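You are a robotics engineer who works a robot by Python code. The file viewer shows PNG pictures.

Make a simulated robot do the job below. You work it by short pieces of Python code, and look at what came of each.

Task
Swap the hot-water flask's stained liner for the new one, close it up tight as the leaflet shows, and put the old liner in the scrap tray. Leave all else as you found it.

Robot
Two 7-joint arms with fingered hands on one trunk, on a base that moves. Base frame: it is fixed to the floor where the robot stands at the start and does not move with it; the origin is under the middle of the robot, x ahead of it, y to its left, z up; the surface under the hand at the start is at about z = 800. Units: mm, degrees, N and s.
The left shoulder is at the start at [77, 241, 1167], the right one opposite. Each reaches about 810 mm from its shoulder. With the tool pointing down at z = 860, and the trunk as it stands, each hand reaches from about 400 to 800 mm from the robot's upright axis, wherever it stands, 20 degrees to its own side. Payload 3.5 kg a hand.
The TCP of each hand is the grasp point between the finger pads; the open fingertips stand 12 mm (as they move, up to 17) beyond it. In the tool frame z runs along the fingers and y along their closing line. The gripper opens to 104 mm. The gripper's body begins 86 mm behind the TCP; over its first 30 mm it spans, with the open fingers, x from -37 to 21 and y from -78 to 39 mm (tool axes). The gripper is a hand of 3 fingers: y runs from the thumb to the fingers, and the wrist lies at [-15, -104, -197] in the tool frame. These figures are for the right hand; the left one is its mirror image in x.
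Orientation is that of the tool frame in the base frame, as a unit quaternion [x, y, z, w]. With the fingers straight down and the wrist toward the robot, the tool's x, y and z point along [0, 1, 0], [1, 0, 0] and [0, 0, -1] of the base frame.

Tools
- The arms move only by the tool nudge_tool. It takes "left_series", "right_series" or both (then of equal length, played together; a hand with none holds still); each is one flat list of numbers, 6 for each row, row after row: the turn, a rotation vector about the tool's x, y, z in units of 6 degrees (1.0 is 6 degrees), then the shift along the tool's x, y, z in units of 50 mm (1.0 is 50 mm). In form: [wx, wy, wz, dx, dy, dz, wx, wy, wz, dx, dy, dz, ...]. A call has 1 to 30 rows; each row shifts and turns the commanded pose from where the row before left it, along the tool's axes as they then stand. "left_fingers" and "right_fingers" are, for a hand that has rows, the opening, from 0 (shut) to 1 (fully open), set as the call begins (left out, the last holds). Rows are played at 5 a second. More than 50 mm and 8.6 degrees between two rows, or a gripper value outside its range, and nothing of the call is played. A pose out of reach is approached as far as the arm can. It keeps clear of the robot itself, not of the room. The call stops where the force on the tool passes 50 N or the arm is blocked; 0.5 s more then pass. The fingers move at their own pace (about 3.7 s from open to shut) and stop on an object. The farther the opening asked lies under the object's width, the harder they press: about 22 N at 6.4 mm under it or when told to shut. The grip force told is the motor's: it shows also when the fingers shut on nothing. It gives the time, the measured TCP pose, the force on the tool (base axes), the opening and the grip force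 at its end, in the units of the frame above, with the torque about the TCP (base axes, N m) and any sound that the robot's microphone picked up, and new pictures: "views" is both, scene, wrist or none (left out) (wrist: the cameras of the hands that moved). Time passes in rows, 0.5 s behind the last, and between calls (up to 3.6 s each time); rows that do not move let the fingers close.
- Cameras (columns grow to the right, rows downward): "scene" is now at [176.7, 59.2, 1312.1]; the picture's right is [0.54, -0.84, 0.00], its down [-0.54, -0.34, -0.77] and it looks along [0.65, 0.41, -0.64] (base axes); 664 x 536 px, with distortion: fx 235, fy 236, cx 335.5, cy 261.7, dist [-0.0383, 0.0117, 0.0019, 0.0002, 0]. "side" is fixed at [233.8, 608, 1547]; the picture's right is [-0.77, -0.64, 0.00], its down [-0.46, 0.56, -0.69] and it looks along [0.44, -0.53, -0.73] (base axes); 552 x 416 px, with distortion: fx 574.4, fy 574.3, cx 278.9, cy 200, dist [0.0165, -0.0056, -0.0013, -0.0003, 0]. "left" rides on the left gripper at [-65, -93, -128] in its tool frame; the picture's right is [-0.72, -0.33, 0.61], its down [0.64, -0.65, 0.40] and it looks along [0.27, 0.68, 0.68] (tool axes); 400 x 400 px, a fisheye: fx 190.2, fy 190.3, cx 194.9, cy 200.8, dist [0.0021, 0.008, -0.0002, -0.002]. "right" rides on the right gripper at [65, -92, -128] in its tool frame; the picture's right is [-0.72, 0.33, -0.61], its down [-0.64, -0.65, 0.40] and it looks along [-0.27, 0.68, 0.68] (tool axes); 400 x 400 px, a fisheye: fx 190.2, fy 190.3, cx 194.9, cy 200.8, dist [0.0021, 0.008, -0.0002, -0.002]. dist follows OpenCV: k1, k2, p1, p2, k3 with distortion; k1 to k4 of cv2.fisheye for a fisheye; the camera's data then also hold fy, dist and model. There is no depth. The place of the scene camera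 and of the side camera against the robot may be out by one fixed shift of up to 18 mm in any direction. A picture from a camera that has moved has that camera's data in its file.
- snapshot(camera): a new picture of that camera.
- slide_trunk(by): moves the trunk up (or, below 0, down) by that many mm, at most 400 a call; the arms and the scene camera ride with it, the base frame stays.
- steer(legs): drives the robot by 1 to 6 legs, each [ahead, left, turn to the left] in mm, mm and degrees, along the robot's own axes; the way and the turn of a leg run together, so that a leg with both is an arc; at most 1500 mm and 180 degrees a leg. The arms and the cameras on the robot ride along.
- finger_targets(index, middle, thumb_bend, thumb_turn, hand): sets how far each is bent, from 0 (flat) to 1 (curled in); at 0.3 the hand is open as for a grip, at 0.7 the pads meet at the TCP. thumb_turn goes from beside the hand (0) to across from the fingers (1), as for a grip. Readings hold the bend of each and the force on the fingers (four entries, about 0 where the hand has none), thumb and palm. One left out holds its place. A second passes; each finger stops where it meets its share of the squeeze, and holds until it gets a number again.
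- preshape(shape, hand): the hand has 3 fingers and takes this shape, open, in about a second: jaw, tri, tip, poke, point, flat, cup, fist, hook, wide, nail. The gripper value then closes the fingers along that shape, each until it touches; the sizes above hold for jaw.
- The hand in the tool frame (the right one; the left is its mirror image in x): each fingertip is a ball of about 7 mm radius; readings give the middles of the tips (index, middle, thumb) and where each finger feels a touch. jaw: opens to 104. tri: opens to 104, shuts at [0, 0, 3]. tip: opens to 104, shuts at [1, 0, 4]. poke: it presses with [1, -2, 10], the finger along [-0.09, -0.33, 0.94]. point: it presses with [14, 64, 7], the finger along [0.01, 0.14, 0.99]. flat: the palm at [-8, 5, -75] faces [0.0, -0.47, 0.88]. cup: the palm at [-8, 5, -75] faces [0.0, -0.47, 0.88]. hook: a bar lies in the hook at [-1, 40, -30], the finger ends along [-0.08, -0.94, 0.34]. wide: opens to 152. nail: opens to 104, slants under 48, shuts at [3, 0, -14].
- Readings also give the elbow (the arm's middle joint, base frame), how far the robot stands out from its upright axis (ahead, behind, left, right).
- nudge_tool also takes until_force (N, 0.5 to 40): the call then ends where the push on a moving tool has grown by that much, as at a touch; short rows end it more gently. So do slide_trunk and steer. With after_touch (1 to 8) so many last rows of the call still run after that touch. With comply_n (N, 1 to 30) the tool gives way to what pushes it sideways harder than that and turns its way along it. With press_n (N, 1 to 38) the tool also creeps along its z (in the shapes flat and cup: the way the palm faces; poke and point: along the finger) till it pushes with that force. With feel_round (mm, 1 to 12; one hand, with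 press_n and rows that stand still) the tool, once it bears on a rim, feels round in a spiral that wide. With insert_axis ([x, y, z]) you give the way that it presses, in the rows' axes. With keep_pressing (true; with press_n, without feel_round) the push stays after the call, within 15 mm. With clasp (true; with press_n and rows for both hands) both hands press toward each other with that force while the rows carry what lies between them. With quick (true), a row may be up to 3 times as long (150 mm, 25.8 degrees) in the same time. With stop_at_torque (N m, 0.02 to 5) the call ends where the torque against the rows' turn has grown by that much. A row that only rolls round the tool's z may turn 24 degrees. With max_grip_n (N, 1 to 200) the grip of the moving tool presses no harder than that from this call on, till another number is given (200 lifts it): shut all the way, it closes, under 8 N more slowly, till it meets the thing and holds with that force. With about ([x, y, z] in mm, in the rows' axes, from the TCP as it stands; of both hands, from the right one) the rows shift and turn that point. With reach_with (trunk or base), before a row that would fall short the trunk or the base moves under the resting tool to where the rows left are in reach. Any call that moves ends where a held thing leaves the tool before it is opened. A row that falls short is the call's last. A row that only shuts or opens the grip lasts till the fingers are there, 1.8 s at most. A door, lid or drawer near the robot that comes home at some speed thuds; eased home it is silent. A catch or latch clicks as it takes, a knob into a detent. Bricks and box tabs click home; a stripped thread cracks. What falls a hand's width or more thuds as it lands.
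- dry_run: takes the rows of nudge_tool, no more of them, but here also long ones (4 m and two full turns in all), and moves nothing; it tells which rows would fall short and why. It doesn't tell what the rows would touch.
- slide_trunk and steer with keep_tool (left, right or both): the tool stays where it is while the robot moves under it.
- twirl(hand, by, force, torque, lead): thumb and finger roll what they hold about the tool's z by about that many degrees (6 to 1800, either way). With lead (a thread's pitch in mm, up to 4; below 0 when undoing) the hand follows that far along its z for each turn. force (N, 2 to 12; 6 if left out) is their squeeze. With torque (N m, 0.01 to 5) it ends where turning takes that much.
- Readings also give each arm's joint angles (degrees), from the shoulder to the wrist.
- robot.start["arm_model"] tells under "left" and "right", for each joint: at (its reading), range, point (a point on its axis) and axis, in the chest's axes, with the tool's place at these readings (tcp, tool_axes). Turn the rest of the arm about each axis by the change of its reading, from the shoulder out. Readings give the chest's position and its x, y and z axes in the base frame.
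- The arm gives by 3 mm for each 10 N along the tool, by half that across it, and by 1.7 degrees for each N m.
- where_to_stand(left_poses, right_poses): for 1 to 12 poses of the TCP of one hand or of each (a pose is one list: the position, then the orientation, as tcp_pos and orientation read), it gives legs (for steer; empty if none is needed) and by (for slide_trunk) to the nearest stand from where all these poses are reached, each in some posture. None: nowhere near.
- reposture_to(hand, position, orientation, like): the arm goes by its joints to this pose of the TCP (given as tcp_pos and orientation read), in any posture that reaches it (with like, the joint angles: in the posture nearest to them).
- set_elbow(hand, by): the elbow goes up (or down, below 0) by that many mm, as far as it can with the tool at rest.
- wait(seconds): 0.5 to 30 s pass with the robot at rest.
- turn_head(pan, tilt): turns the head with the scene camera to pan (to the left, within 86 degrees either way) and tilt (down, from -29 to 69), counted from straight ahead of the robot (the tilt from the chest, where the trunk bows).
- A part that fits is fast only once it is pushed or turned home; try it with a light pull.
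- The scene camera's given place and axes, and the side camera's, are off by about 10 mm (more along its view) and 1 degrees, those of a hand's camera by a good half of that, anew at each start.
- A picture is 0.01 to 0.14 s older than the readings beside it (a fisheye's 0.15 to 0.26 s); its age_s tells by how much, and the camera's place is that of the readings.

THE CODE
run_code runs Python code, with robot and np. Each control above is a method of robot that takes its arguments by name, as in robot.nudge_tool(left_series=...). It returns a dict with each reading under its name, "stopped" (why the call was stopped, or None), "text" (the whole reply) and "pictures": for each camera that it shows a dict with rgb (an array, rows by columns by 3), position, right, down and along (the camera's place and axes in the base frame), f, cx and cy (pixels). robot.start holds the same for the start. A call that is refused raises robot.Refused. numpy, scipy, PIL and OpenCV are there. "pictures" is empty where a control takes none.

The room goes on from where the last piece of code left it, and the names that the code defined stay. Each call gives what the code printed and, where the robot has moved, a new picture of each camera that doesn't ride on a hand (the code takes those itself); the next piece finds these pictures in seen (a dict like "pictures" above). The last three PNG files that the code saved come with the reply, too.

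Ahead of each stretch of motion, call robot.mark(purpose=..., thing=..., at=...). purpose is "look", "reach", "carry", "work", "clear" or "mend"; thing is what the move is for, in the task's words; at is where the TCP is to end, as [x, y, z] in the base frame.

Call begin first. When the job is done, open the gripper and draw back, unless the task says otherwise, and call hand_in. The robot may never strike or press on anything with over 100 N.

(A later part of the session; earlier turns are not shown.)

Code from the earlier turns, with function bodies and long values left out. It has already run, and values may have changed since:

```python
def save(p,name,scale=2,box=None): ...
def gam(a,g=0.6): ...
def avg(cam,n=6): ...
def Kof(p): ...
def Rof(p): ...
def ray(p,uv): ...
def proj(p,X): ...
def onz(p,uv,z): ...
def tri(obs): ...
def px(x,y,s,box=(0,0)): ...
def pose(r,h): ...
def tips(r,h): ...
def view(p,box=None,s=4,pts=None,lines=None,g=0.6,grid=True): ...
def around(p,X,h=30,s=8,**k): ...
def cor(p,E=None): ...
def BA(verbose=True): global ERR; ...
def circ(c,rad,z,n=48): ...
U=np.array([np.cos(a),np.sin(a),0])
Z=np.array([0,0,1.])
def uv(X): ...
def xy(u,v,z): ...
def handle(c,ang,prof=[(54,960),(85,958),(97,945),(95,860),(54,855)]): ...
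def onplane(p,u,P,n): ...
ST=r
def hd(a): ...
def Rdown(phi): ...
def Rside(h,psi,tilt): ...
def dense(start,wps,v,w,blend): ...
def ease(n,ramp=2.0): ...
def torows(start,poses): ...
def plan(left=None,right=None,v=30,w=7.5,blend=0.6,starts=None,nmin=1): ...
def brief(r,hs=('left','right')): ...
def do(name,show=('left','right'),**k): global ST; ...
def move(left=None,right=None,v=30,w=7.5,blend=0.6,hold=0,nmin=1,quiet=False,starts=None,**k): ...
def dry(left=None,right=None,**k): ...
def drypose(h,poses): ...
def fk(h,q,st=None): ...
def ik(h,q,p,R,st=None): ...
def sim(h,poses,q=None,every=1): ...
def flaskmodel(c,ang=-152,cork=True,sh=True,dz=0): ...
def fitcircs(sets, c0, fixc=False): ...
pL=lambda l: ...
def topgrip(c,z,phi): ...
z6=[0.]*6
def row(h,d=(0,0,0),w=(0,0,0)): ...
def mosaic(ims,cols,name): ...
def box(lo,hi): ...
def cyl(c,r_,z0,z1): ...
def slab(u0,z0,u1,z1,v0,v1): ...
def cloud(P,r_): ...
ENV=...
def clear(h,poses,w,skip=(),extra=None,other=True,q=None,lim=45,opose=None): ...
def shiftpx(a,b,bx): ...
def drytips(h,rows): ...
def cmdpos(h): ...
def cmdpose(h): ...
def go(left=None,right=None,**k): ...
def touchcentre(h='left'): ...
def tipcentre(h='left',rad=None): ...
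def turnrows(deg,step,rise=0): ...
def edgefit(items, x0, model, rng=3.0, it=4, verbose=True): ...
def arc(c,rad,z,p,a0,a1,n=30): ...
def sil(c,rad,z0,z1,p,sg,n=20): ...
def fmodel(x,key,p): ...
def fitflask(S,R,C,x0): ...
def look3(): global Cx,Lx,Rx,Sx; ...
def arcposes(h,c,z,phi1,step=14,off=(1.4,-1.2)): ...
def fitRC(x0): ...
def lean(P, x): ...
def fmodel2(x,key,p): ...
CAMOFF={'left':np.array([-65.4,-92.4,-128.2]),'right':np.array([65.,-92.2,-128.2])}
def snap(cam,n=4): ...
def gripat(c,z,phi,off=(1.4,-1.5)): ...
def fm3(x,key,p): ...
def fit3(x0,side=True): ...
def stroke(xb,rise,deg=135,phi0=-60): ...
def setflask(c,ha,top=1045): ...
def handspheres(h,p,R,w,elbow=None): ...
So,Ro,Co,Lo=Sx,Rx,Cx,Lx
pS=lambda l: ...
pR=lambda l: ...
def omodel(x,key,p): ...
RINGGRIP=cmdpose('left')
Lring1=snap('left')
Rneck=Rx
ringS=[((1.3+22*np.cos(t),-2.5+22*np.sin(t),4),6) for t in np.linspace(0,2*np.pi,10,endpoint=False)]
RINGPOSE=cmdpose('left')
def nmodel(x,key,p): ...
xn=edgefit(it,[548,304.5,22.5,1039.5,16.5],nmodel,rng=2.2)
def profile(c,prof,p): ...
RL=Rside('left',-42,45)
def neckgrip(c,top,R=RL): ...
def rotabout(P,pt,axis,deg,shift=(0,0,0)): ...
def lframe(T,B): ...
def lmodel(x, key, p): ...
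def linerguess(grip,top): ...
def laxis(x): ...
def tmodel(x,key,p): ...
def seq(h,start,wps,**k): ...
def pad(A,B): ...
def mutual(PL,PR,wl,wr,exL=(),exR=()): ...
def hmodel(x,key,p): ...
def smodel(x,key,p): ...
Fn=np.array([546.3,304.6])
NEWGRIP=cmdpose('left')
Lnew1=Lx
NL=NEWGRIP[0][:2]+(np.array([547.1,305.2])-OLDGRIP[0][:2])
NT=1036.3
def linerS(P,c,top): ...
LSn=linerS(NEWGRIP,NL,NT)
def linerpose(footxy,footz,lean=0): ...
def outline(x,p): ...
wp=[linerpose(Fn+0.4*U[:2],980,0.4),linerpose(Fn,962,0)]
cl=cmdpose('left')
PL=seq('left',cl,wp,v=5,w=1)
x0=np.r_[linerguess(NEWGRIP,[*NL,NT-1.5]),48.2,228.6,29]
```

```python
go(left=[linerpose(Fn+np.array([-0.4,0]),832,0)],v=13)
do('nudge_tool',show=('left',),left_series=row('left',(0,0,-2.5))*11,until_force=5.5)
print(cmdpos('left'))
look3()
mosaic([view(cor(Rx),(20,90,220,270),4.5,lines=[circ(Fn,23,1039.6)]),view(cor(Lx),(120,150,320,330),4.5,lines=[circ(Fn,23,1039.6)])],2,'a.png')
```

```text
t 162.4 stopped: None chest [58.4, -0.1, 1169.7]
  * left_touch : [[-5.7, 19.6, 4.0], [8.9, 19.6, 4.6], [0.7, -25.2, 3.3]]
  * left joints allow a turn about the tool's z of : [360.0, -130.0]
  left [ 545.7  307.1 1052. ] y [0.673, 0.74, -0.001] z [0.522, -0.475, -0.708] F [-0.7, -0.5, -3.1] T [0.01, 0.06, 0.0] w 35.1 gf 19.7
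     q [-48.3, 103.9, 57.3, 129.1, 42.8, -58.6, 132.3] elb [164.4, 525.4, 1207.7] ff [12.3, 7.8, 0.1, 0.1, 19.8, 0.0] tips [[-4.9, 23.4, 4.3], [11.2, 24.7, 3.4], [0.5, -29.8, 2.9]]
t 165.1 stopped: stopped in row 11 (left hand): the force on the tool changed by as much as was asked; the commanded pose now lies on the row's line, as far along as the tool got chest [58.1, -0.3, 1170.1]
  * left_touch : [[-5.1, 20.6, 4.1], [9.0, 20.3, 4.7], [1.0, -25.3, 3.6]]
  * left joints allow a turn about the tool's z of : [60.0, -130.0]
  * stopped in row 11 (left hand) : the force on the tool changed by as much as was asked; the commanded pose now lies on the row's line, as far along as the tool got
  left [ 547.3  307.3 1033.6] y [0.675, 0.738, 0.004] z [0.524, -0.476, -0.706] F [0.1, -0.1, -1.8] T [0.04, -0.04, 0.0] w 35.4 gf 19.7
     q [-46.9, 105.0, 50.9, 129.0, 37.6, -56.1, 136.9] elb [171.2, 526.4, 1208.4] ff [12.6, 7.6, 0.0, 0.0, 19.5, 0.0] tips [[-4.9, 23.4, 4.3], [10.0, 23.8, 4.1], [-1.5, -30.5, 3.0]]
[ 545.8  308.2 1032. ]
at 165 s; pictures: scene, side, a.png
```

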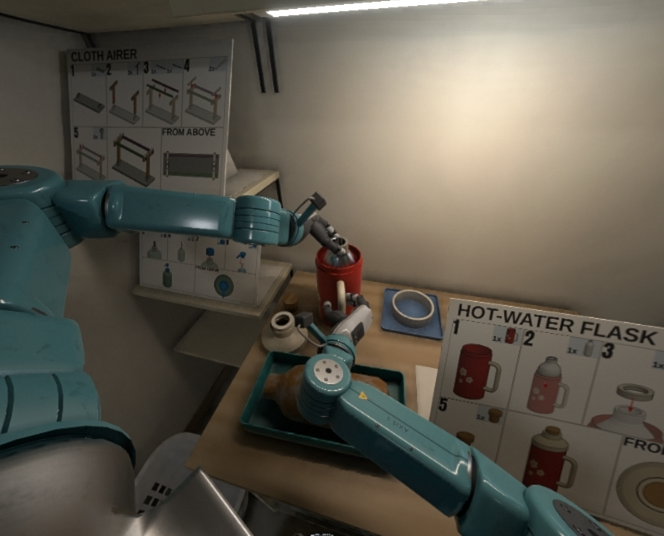

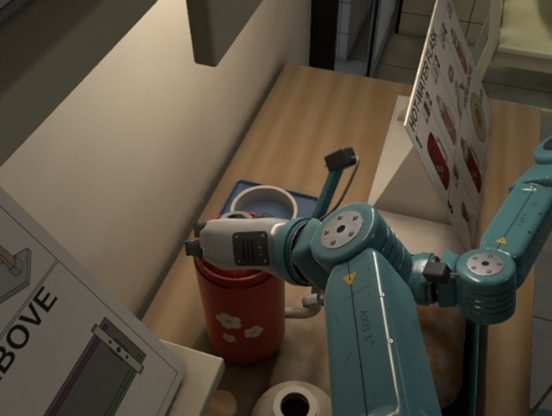

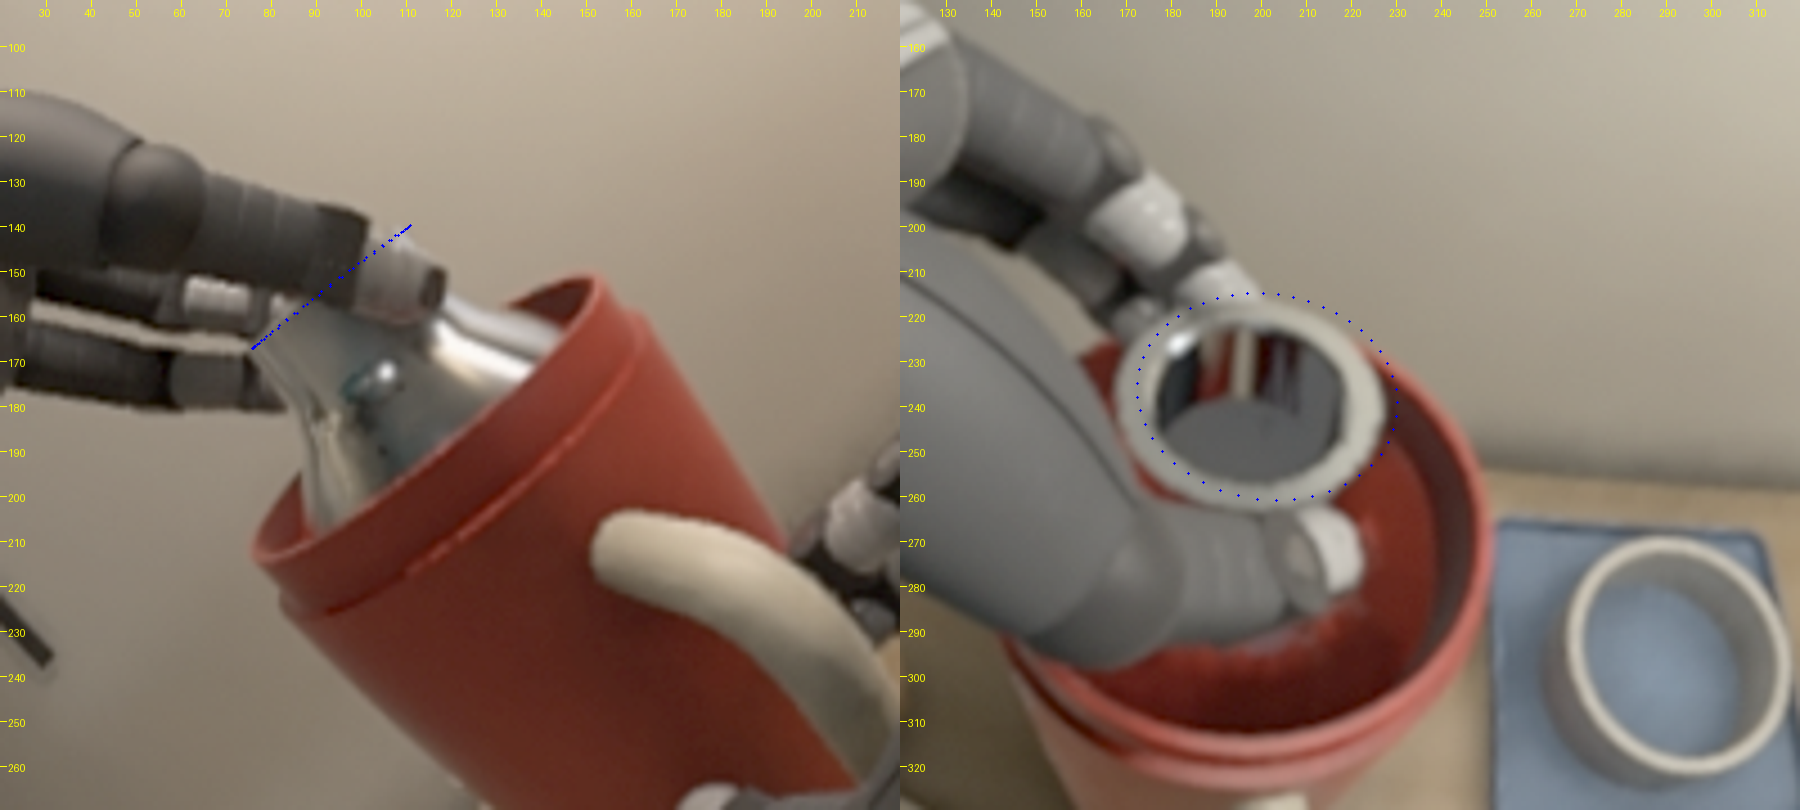

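```python
robot.mark(purpose="clear",thing="new liner",at=(pose(ST,'left')[0]-45*RL[:,2]).tolist())
do('nudge_tool',left_series=row('left',(0,0,-0.8))+z6*4,right_series=row('right',(0.4,0.5,-0.3))+z6*4,left_fingers=0.7,right_fingers=0,max_grip_n=9)
ENV['flasktop']=cyl(Fn,24,1000,1040)
cl=cmdpose('left'); gR=(RINGPOSE[0]+np.array([0.3,0,1.0]),RINGPOSE[1])
wp=[(cl[0]-45*RL[:,2],RL),(xy(540,160,1072),Rside('left',-60,62)),(gR[0]+100*Z,Rdown(-6)),gR]
PL=seq('left',cl,wp,v=26,w=7); clear('left',PL,73); print(robot.dry_run(left_series=torows(cl,PL))['text'])
robot.mark(purpose="reach",thing="seal ring",at=gR[0].tolist())
do('nudge_tool',left_series=torows(cl,PL))
look3()
it=[(Sx,'out'),(Sx,'in'),(Rx,'top'),(Rx,'l'),(Rx,'r'),(Cx,'in')]
xm=edgefit(it,[546.3,304.8,23.1,1039.6,16.6],nmodel,rng=2.5)
xs=edgefit([(Sx,k) for k in('l','r','out')]+[(Cx,k) for k in('l','r')]+[(Rx,k) for k in('l','r')],Fn,smodel)
mosaic([view(cor(Lx),(140,170,320,330),5),view(cor(Rx),(80,290,220,400),6.4),view(cor(Rx),(65,125,165,225),8,lines=[nmodel(xm,'out',Rx)]),view(cor(Sx),(185,190,285,290),8,lines=[nmodel(xm,k,Sx) for k in('in','out')])],2,'a.png')
```

```text
t 167.3 stopped: None chest [58.0, -0.3, 1170.2]
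  * left_mean force : [-0.07, -0.1, -0.29]
  * right_mean force : [0.2, 0.32, 0.13]
  * right_touch : [[6.7, 9.0, -23.5], None, [-0.8, -6.5, -19.8]]
  * left joints allow a turn about the tool's z of : [60.0, -130.0]
  * right joints allow a turn about the tool's z of : [20.0, -200.0]
  left [ 546.6  308.  1031.2] y [0.672, 0.741, 0.002] z [0.525, -0.474, -0.706] F [0.3, 0.4, -0.2] T [0.03, 0.02, 0.0] w 72.6 gf 0.2
     q [-47.0, 104.9, 50.7, 129.2, 37.2, -56.0, 137.1] elb [168.6, 527.8, 1205.5] ff [0.0, 0.1, 0.0, 0.0, 0.0, 0.0] tips [[-6.0, 42.9, 3.6], [10.6, 43.2, 3.1], [0.2, -44.7, 2.1]]
  right [478.1 260.  931.7] y [0.837, -0.547, -0.004] z [0.511, 0.785, -0.349] F [0.8, 0.7, 1.6] T [0.02, 0.05, 0.01] w 0.0 gf 8.9
     q [56.4, -17.6, -87.8, 78.5, -24.8, -77.3, 157.6] elb [281.1, -123.7, 978.2] ff [5.0, 0.1, 0.0, 0.0, 4.7, 0.0] tips [[6.0, 5.5, 4.5], [-11.5, 4.9, 1.7], [-0.9, -4.1, 2.8]]
left 18 poses; thumbtip/collar 1@17, tip/collar 8@17, tip/flask 9@0, thumbtip/flasktop 9@0, tip/flasktop 13@0, thumbtip/flask 16@0, thumb/collar 20@17, thumb/flasktop 22@0, finger/collar 26@17, finger/flask 27@0, finger/flasktop 30@0, tip/cork 30@17, thumbtip/tray 33@17, knuckle/flasktop 35@0, thumb/flask 35@0, tip/shoulder 35@17, thumbtip/shoulder 35@17, knuckle/collar 37@17, knuckle/flask 40@13, palm/flasktop 41@0, finger/cork 43@17 | q [-48.  82.  36. 132.  46. -49.  47.] elbow uv [ 267.  476. 1135.]
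every row is in reach
left fingertips at the last pose, as now bent (base frame): [[446.0, 365.0, 865.0], [447.0, 382.0, 865.0], [358.0, 377.0, 866.0]]
t 171.4 stopped: None chest [57.9, -0.3, 1170.5]
  * right_touch : [[5.6, 8.0, -24.7], None, [-0.2, -6.9, -20.9]]
  * left joints allow a turn about the tool's z of : [210.0, -110.0]
  left [402.7 375.1 867.3] y [0.998, -0.068, -0.003] z [-0.003, 0.006, -1.0] F [0.0, -0.2, 0.3] T [-0.02, 0.0, -0.01] w 72.6 gf 0.0
     q [-45.1, 82.1, 33.7, 131.8, 45.8, -49.3, 46.4] elb [68.6, 542.9, 1132.3] ff [0.0, 0.1, 0.0, 0.0, 0.1, 0.0] tips [[-6.0, 42.9, 3.6], [10.6, 43.2, 3.1], [0.2, -44.7, 2.1]]
  right [478.1 259.9 931.8] y [0.837, -0.546, -0.005] z [0.51, 0.785, -0.351] F [0.9, 0.1, 1.3] T [0.0, 0.09, 0.02] w 0.0 gf 9.4
     q [56.4, -17.6, -87.8, 78.6, -24.7, -77.2, 157.5] elb [283.7, -120.9, 976.2] ff [8.4, 0.1, 0.1, 0.0, 7.0, 0.1] tips [[5.5, 5.2, 5.1], [-10.7, 4.0, 1.8], [-1.0, -4.9, 3.5]]
fit [548.59, 301.02, 23.36, 1039.52, 16.93] med 0.23 n 169
fit [545.42, 302.71] med 0.22 n 163
at 171 s; pictures: scene, side, a.png
```

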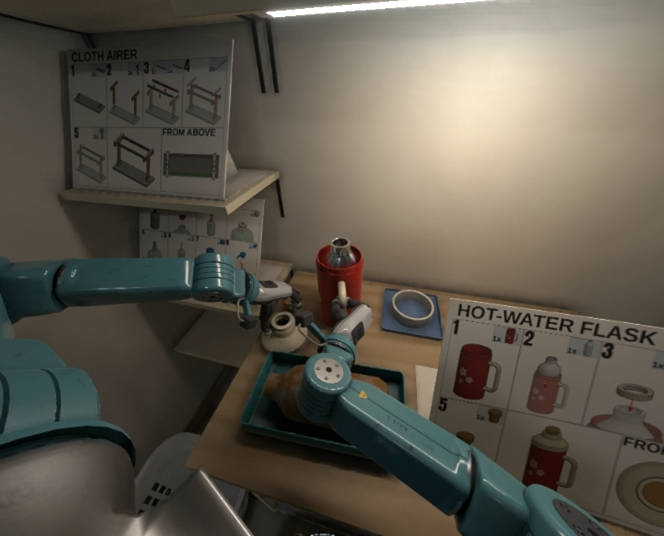

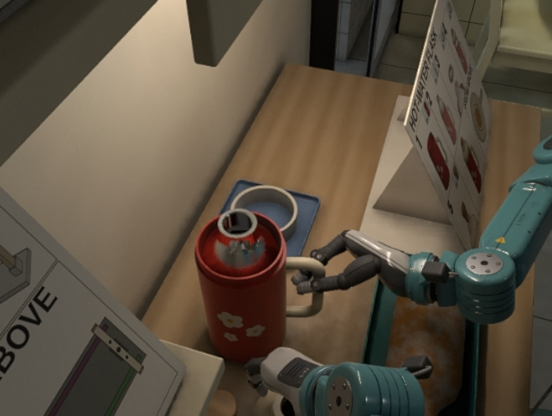

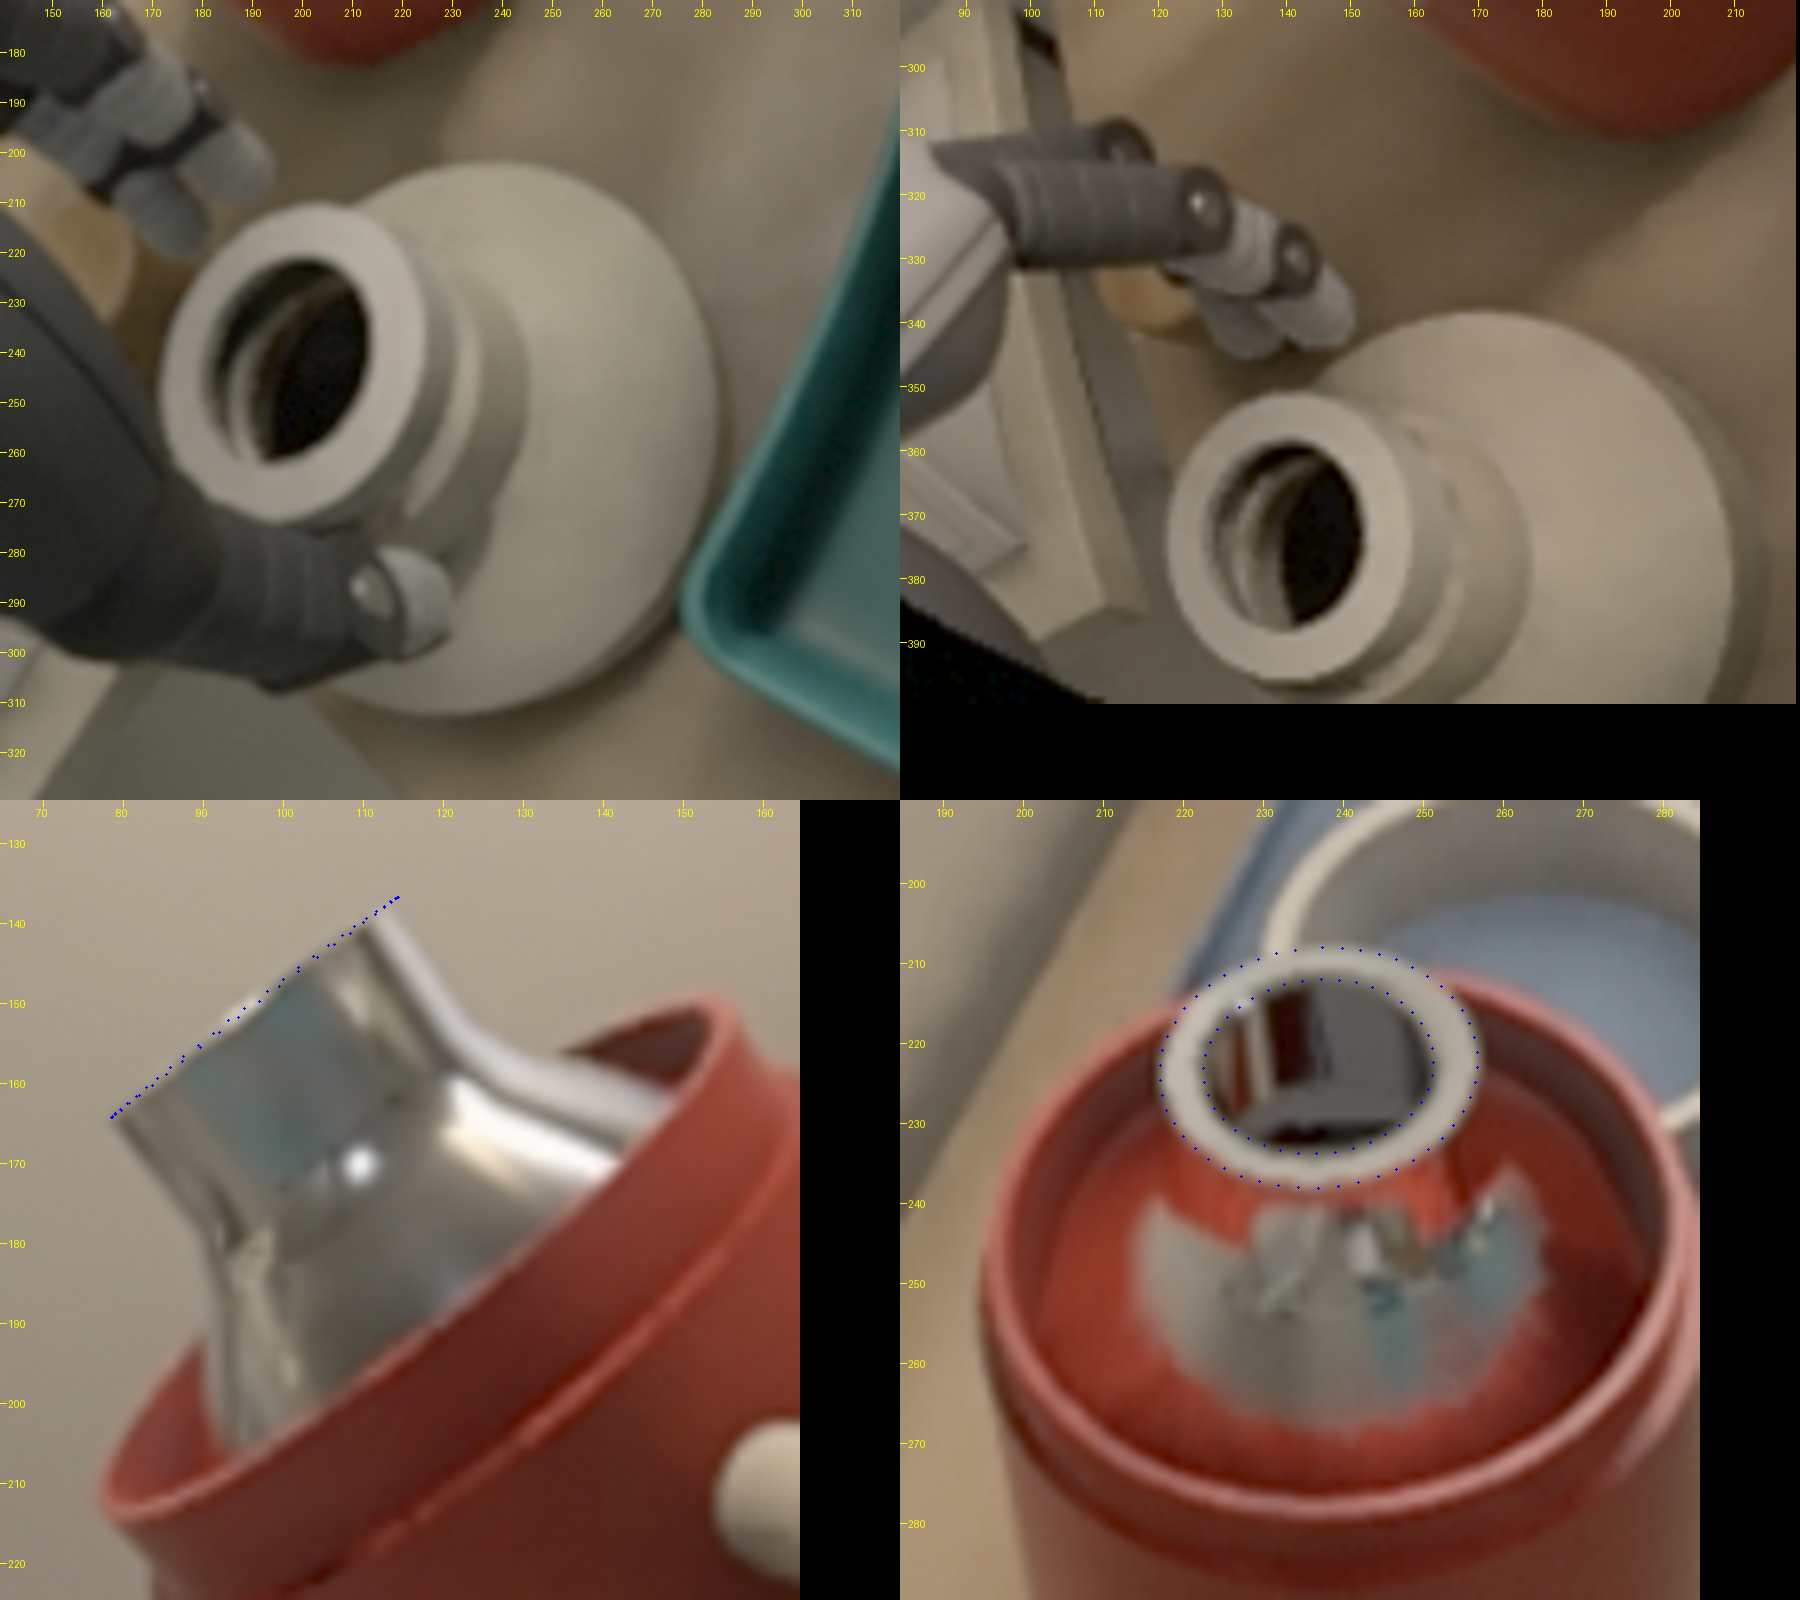

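```python
Sm,Rm,Cm,Lm=Sx,Rx,Cx,Lx
def smodel2(x,key,p):
    c=x[:2]
    P={'l':lambda:sil(c,56,830,980,p,-1,30),'r':lambda:sil(c,56,830,980,p,1,30),'out':lambda:arc(c,53.5,1005.3,p,95,265,30),'in':lambda:arc(c,50.4,1005.3,p,-140,140,50),'bot':lambda:arc(c,55,804,p,-70,10)}[key]()
    return lean(P,np.r_[x[:2],0,x[2:4]])
for S_,R_,C_,L_ in[(So,Ro,Co,Lo),(Sm,Rm,Cm,Lm)]:
    xs2=edgefit([(S_,k) for k in('l','r','out','in')]+[(C_,k) for k in('l','r')]+[(R_,k) for k in('l','r','bot')]+[(L_,k) for k in('l','bot')],[*Fn,0,0],smodel2)
def rmodel(x,key,p): return {'out':lambda:arc(x[:2],27,x[2],p,-175,175,50),'in':lambda:arc(x[:2],17.7,x[2],p,-175,175,50)}[key]()
def inhand(pic,rad_in,x0,h='left',rad_out=None):
    # centre of a level circle in the tool frame, from the hand camera at its nominal mount
    P,R=pose(pic['st'],h); q=dict(pic); q['position']=P+R@CAMOFF[h]
    t=np.radians(np.linspace(-175,175,50))
    def m(x,k,p): return P+(np.stack([x[0]+k*np.cos(t),x[1]+k*np.sin(t),np.full(50,x0[2])],1))@R.T
    return edgefit([(q,rad_in)]+([(q,rad_out)] if rad_out else []),x0[:2],m,rng=4)
print(inhand(Lring1,17.7,[0,-3,-1.4],rad_out=27)); print(inhand(Lm,17.7,[-2,-3,-0.5],rad_out=27)); print(cmdpos('left'))
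```

```text
fit [546.24, 305.06, 3.01, -1.41] med 0.22 n 275
fit [546.08, 302.51, 2.37, -1.12] med 0.21 n 275
fit [4.31, -0.42] med 0.19 n 85
[ 4.3 -0.4]
fit [1.77, -0.01] med 0.36 n 100
[ 1.8 -0. ]
[403.1 374.2 867.9]
at 171 s; pictures: scene, side
```

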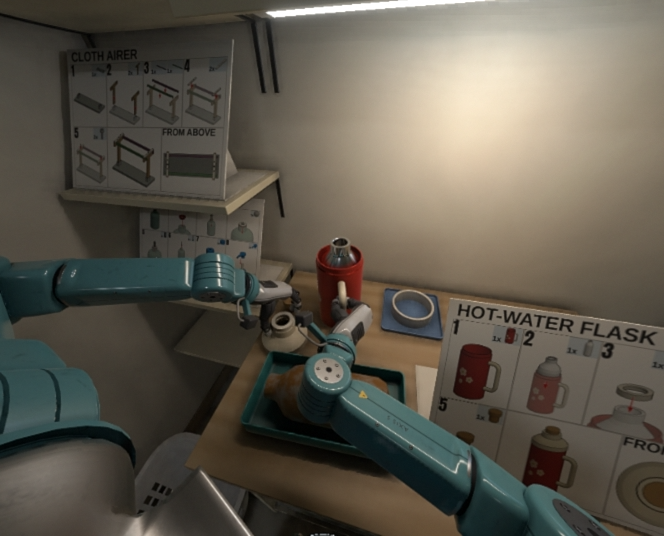

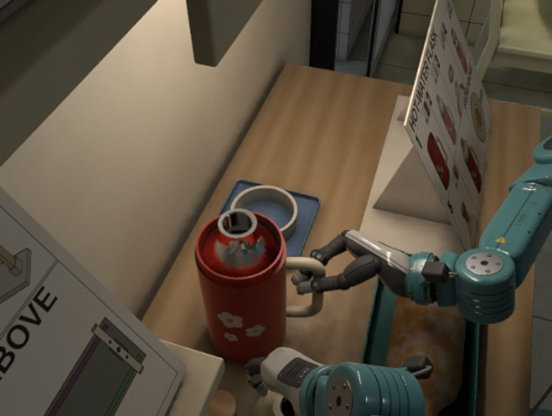

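```python
do('nudge_tool',show=('left',),left_series=row('left',(0.2,-2.0,0))+z6*4,left_fingers=0,max_grip_n=12)
cl=cmdpose('left'); Lr2=snap('left'); ih=inhand(Lr2,17.7,[4,-0.4,-0.7],rad_out=27); print(tipcentre(),cl[0])
if 40<ST['left_grip_width']<49:
    # the ring sat on the old mouth xn with the TCP at RINGGRIP: keep that relation
    gS=(RINGGRIP[0]+np.array([xm[0]-xn[0],xm[1]-xn[1],0])-RINGGRIP[1]@np.r_[ih-[4.3,-0.4],0]+np.array([-0.6,0,0]),RINGGRIP[1])
    robot.mark(purpose="carry",thing="seal ring",at=gS[0].tolist())
    wp=[(cl[0]+120*Z,cl[1]),(xy(550,150,1072),Rdown(1)),(gS[0]+30*Z,gS[1]),(gS[0]+15*Z,gS[1])]
    PL=seq('left',cl,wp,v=26); clear('left',PL,46,extra=ringS)
    do('nudge_tool',show=('left',),left_series=torows(cl,PL)+z6)
    look3(); print(cmdpos('left'),inhand(Lx,17.7,[4,-0.4,-0.7],rad_out=27))
mosaic([view(cor(Lx),(140,170,320,330),5),view(cor(Rx),(50,105,150,205),8),view(cor(Sx),(185,175,285,275),8),view(cor(Rneck),(50,105,150,205),8)],2,'a.png')
```

```text
t 172.8 stopped: None chest [57.9, -0.3, 1170.5]
  * left_mean force : [0.24, 0.34, -0.01]
  * left_touch : [None, [8.1, 22.5, 6.6], [-1.2, -29.4, 3.4]]
  * right_mean force : [0.45, 0.18, 0.65]
  * right_touch : [[5.6, 8.5, -24.0], None, [0.2, -7.5, -20.4]]
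  * left joints allow a turn about the tool's z of : [210.0, -110.0]
  left [402.9 372.2 869.7] y [0.998, -0.068, -0.003] z [-0.003, 0.006, -1.0] F [0.4, -0.3, 1.0] T [0.02, -0.03, 0.03] w 48.1 gf 8.1
     q [-44.9, 82.5, 33.5, 132.0, 45.5, -49.5, 47.2] elb [70.7, 541.9, 1133.9] ff [0.0, 1.2, 0.0, 0.0, 0.8, 0.1] tips [[-6.1, 29.0, 4.3], [9.9, 25.9, 4.0], [0.3, -37.5, 2.9]]
fit [3.58, -2.6] med 0.35 n 77
(array([398. , 373.7, 866.2]), array([ 1.1, -5. ,  3.5])) [403.6 372.4 868.7]
left 16 poses; thumbtip/collar -6@0, tip/collar -4@0, held/collar -4@0, thumbtip/flasktop 4@15, held/flasktop 6@15, tip/flasktop 10@15, thumb/collar 22@0, finger/collar 24@0, thumb/flasktop 32@15, tip/flask 36@15, thumbtip/flask 36@15, held/flask 38@15, finger/flasktop 38@15, tip/cork 41@0, knuckle/collar 41@0, finger/flask 42@6, thumbtip/shoulder 42@0, tip/shoulder 42@0, held/shoulder 44@0, thumbtip/tray 45@0, knuckle/flask 45@3 | q [-42. 123.  57. 108.  78. -62.  58.] elbow uv [ 392.  361. 1270.]
t 176.4 stopped: None chest [58.0, -0.2, 1169.9]
  * left_touch : [[-5.6, 22.9, 4.2], [8.6, 22.2, 3.6], [-1.0, -28.1, 3.7]]
  * right_touch : [[7.9, 7.5, -23.5], None, [0.3, -6.6, -20.8]]
  * left joints allow a turn about the tool's z of : [120.0, -80.0]
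  left [ 552.6  300.  1057.4] y [0.996, 0.086, 0.003] z [0.003, -0.006, -1.0] F [0.3, 0.2, -0.7] T [-0.02, -0.01, 0.03] w 43.2 gf 12.5
     q [-42.5, 122.3, 57.6, 108.5, 77.9, -62.6, 58.4] elb [228.2, 484.4, 1265.0] ff [7.6, 4.0, 0.0, 0.0, 11.5, 0.0] tips [[-6.1, 26.2, 4.0], [9.9, 25.9, 4.0], [-0.1, -33.8, 2.2]]
fit [3.23, -2.77] med 0.2 n 85
[ 553.7  301.3 1055.3] [ 3.2 -2.8]
at 176 s; pictures: scene, side, a.png
```

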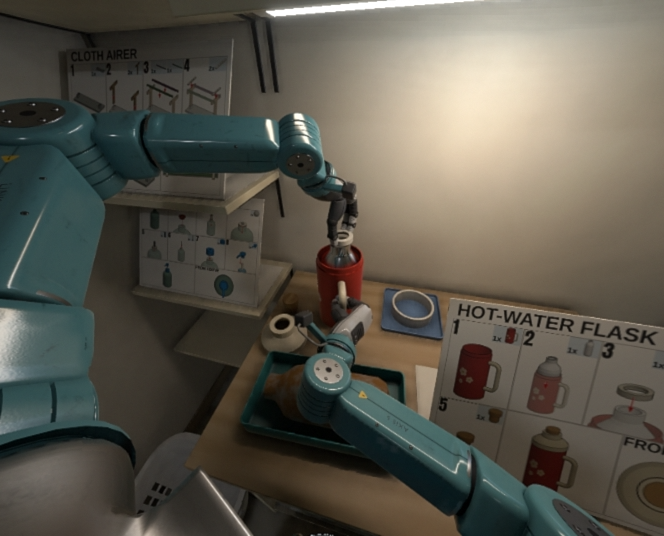

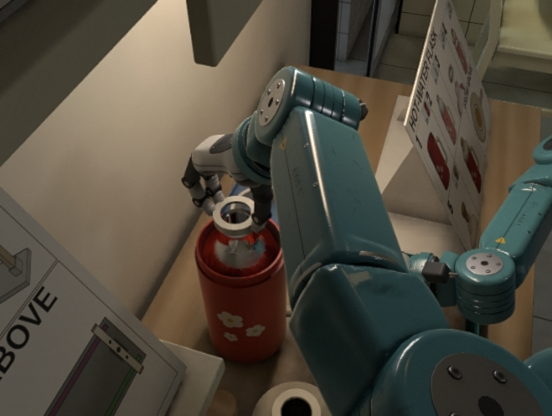

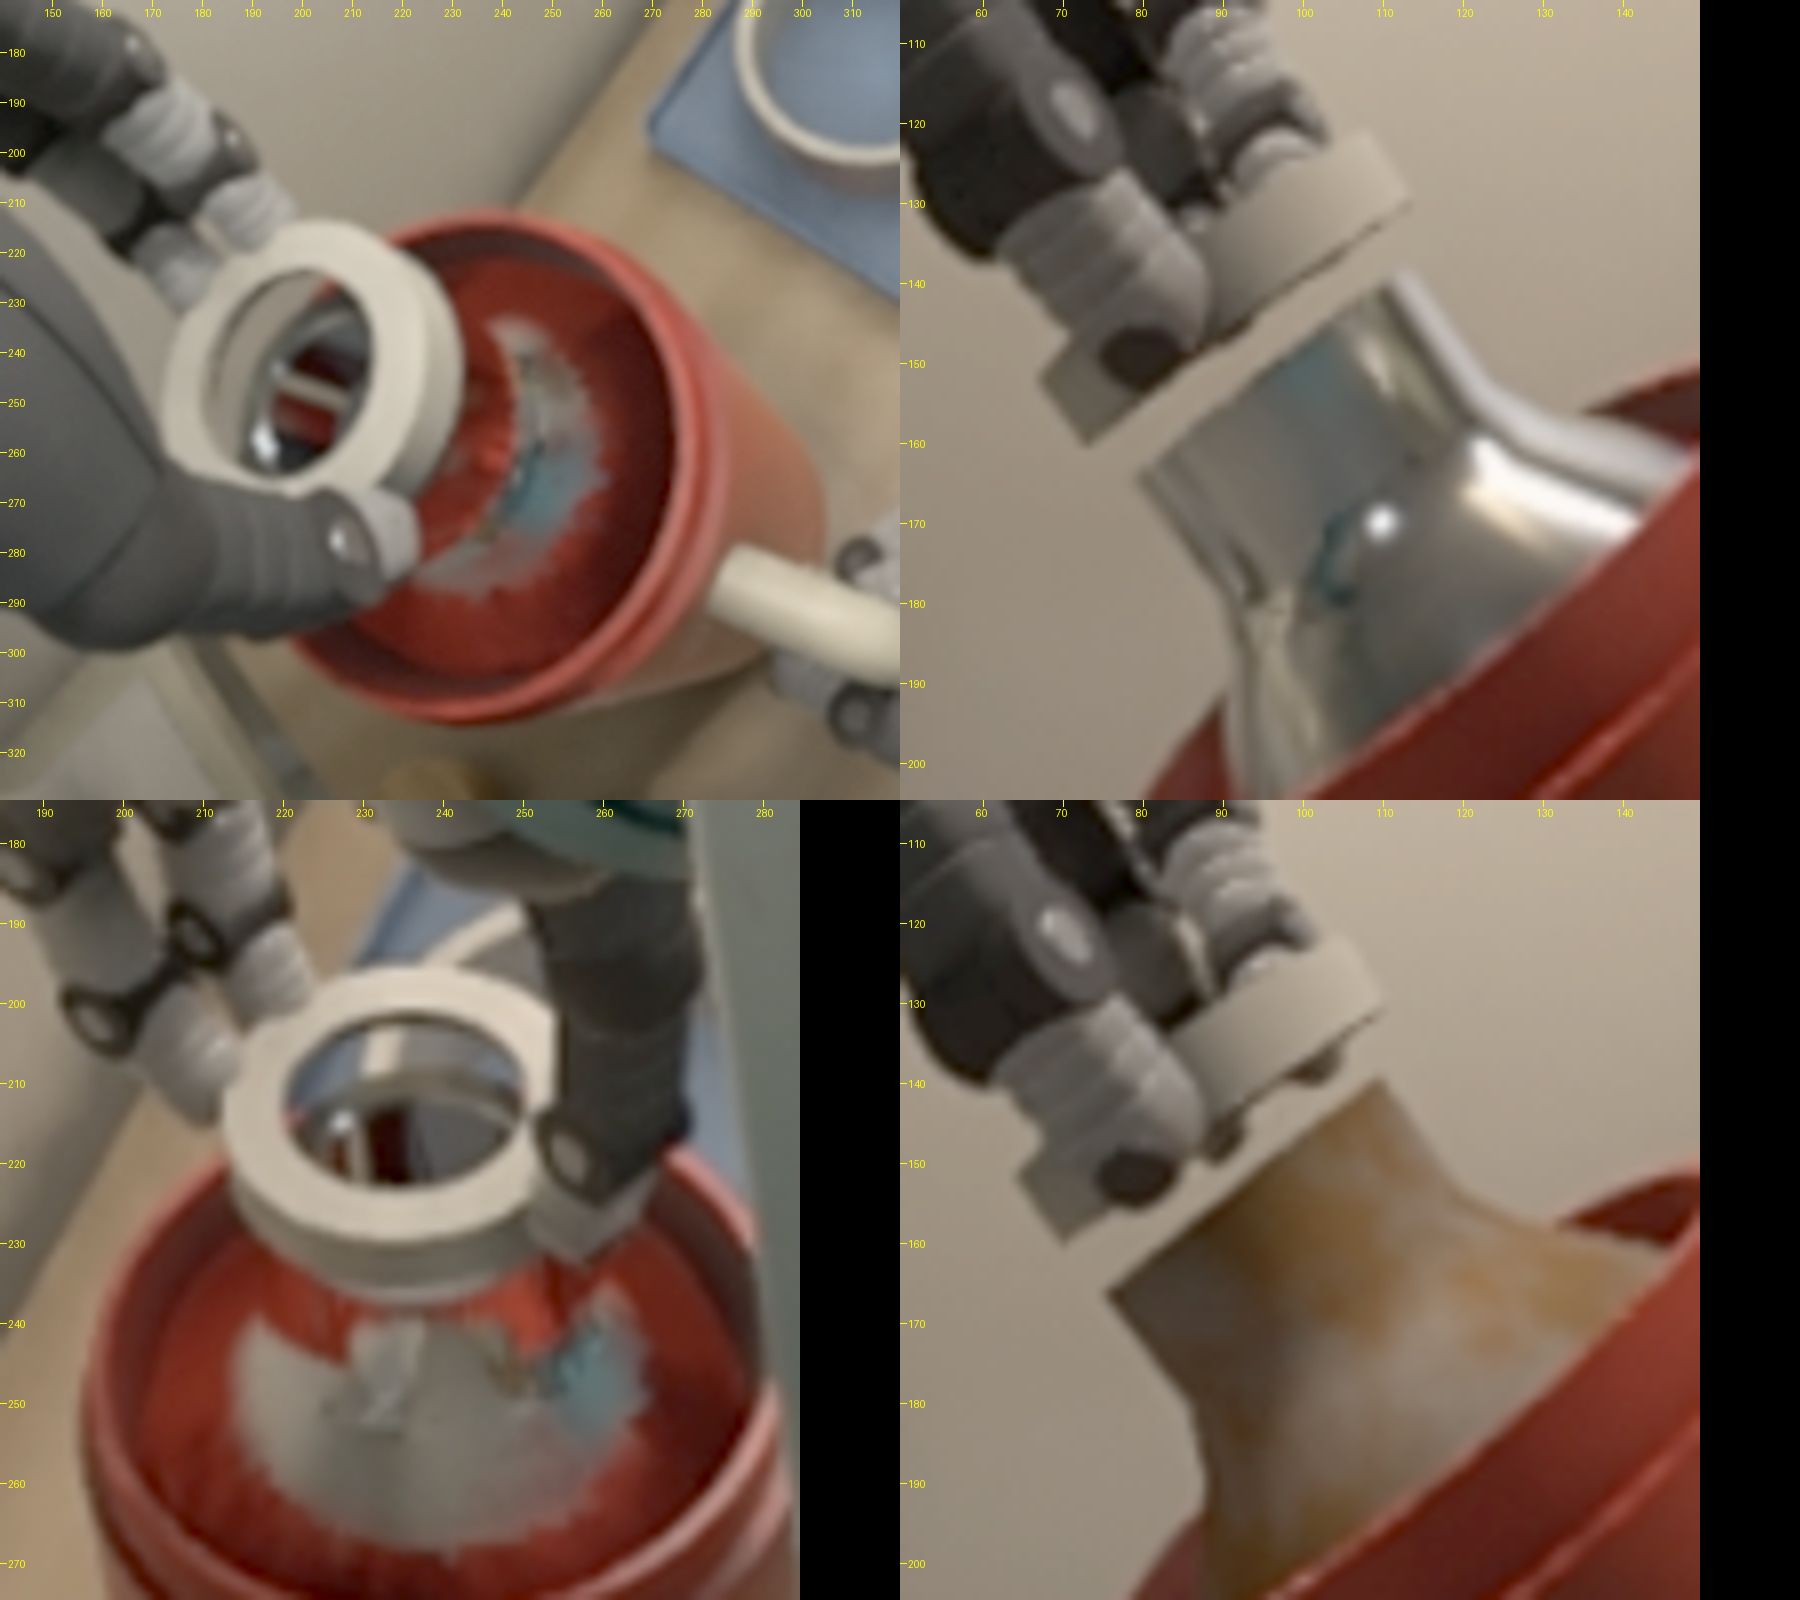

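```python
def ringmodel(x,key,p):
    d=x[:2]; z=x[2]
    return {'rt':lambda:arc(d,26.8,z,p,-175,45,40),'in':lambda:arc(d,17.7,z,p,-175,175,50),'rb':lambda:arc(d,26.8,z-11,p,-70,70),'rbs':lambda:arc(d,26.8,z-11,p,-70,35),'rtn':lambda:arc(d,26.8,z,p,5,70,15),'rl':lambda:sil(d,26.8,z-9,z-2,p,-1,8),'rr':lambda:sil(d,26.8,z-9,z-2,p,1,8)}[key]()
def fitring(x0): 
    global itr
    itr=[(Sx,'rt'),(Sx,'in'),(Sx,'rbs'),(Rx,'rb'),(Rx,'rtn'),(Rx,'rl'),(Rx,'rr')]; return edgefit(itr,x0,ringmodel,rng=2.5)
xr=fitring([548.6,301,1056.5]); print(xm)
xmR=edgefit([(Rx,'top'),(Rx,'l'),(Rx,'r'),(Sm,'out'),(Sm,'in')],xm,nmodel,rng=2)
print('shell moved',shiftpx(Sm,Sx,(200,262,275,295)),'liner moved',shiftpx(Sm,Sx,(212,245,250,272)))
mosaic([view(cor(p),b,8,lines=[ringmodel(xr,k,p) for q,k in itr if q is p]) for p,b in[(Rx,(50,105,150,205)),(Sx,(185,175,285,275))]],2,'a.png')
```

```text
fit [550.01, 300.72, 1057.35] med 0.2 n 156
[ 548.6  301.    23.4 1039.5   16.9]
fit [548.49, 301.09, 23.11, 1039.98, 17.37] med 0.19 n 139
shell moved (array([ 0.2, -0.2], dtype=float32), 0.8513773447559588) liner moved (array([ 0.4, -0.5], dtype=float32), 0.9088459690880185)
at 176 s; pictures: a.png
```

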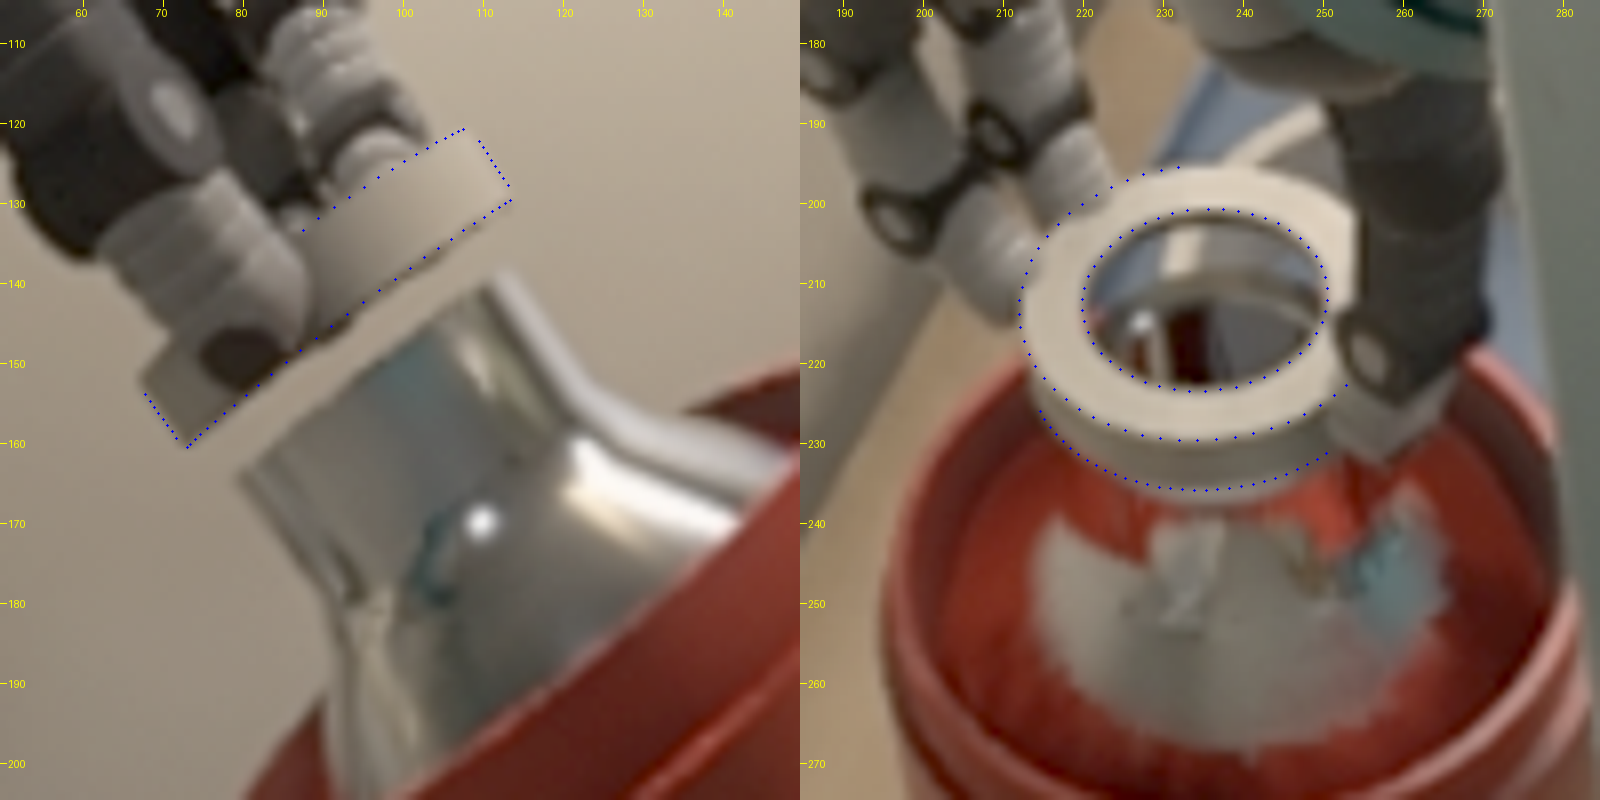

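```python
robot.mark(purpose="work",thing="seal ring",at=[552.4,301.6,1041])
do('nudge_tool',show=('left',),left_series=row('left',(-1.2,0.4,-2))+row('left',(0,0,-1.7))*10,until_force=3)
look3(); c_=cmdpos('left'); print(c_); xr=fitring([548.8,301,1057.3+c_[2]-1056])
mosaic([view(cor(p),b,8,lines=[ringmodel(xr,k,p) for q,k in itr if q is p]) for p,b in[(Rx,(50,105,150,205)),(Sx,(185,175,285,275))]],2,'a.png')
```

```text
t 178.1 stopped: stopped in row 6 (left hand): the force on the tool changed by as much as was asked; the commanded pose now lies on the row's line, as far along as the tool got chest [57.9, -0.3, 1169.9]
  * left_touch : [[-6.3, 22.9, 3.8], [9.6, 21.1, 4.5], [-0.7, -27.6, 3.8]]
  * right_touch : [[6.6, 8.8, -24.6], None, [-0.2, -6.3, -21.5]]
  * left joints allow a turn about the tool's z of : [120.0, -80.0]
  * stopped in row 6 (left hand) : the force on the tool changed by as much as was asked; the commanded pose now lies on the row's line, as far along as the tool got
  left [ 551.9  300.7 1049.7] y [0.997, 0.083, 0.001] z [0.002, -0.004, -1.0] F [0.1, 0.1, 0.7] T [0.04, 0.03, -0.01] w 43.0 gf 11.9
     q [-42.9, 122.3, 57.0, 108.9, 77.1, -61.9, 59.0] elb [230.9, 483.3, 1263.1] ff [7.7, 4.1, 0.0, 0.0, 11.7, 0.0] tips [[-6.1, 26.2, 4.0], [9.9, 25.9, 4.0], [-0.1, -33.8, 2.2]]
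[ 552.6  301.7 1049.6]
fit [550.48, 299.9, 1050.62] med 0.39 n 172
at 178 s; pictures: scene, side, a.png
```

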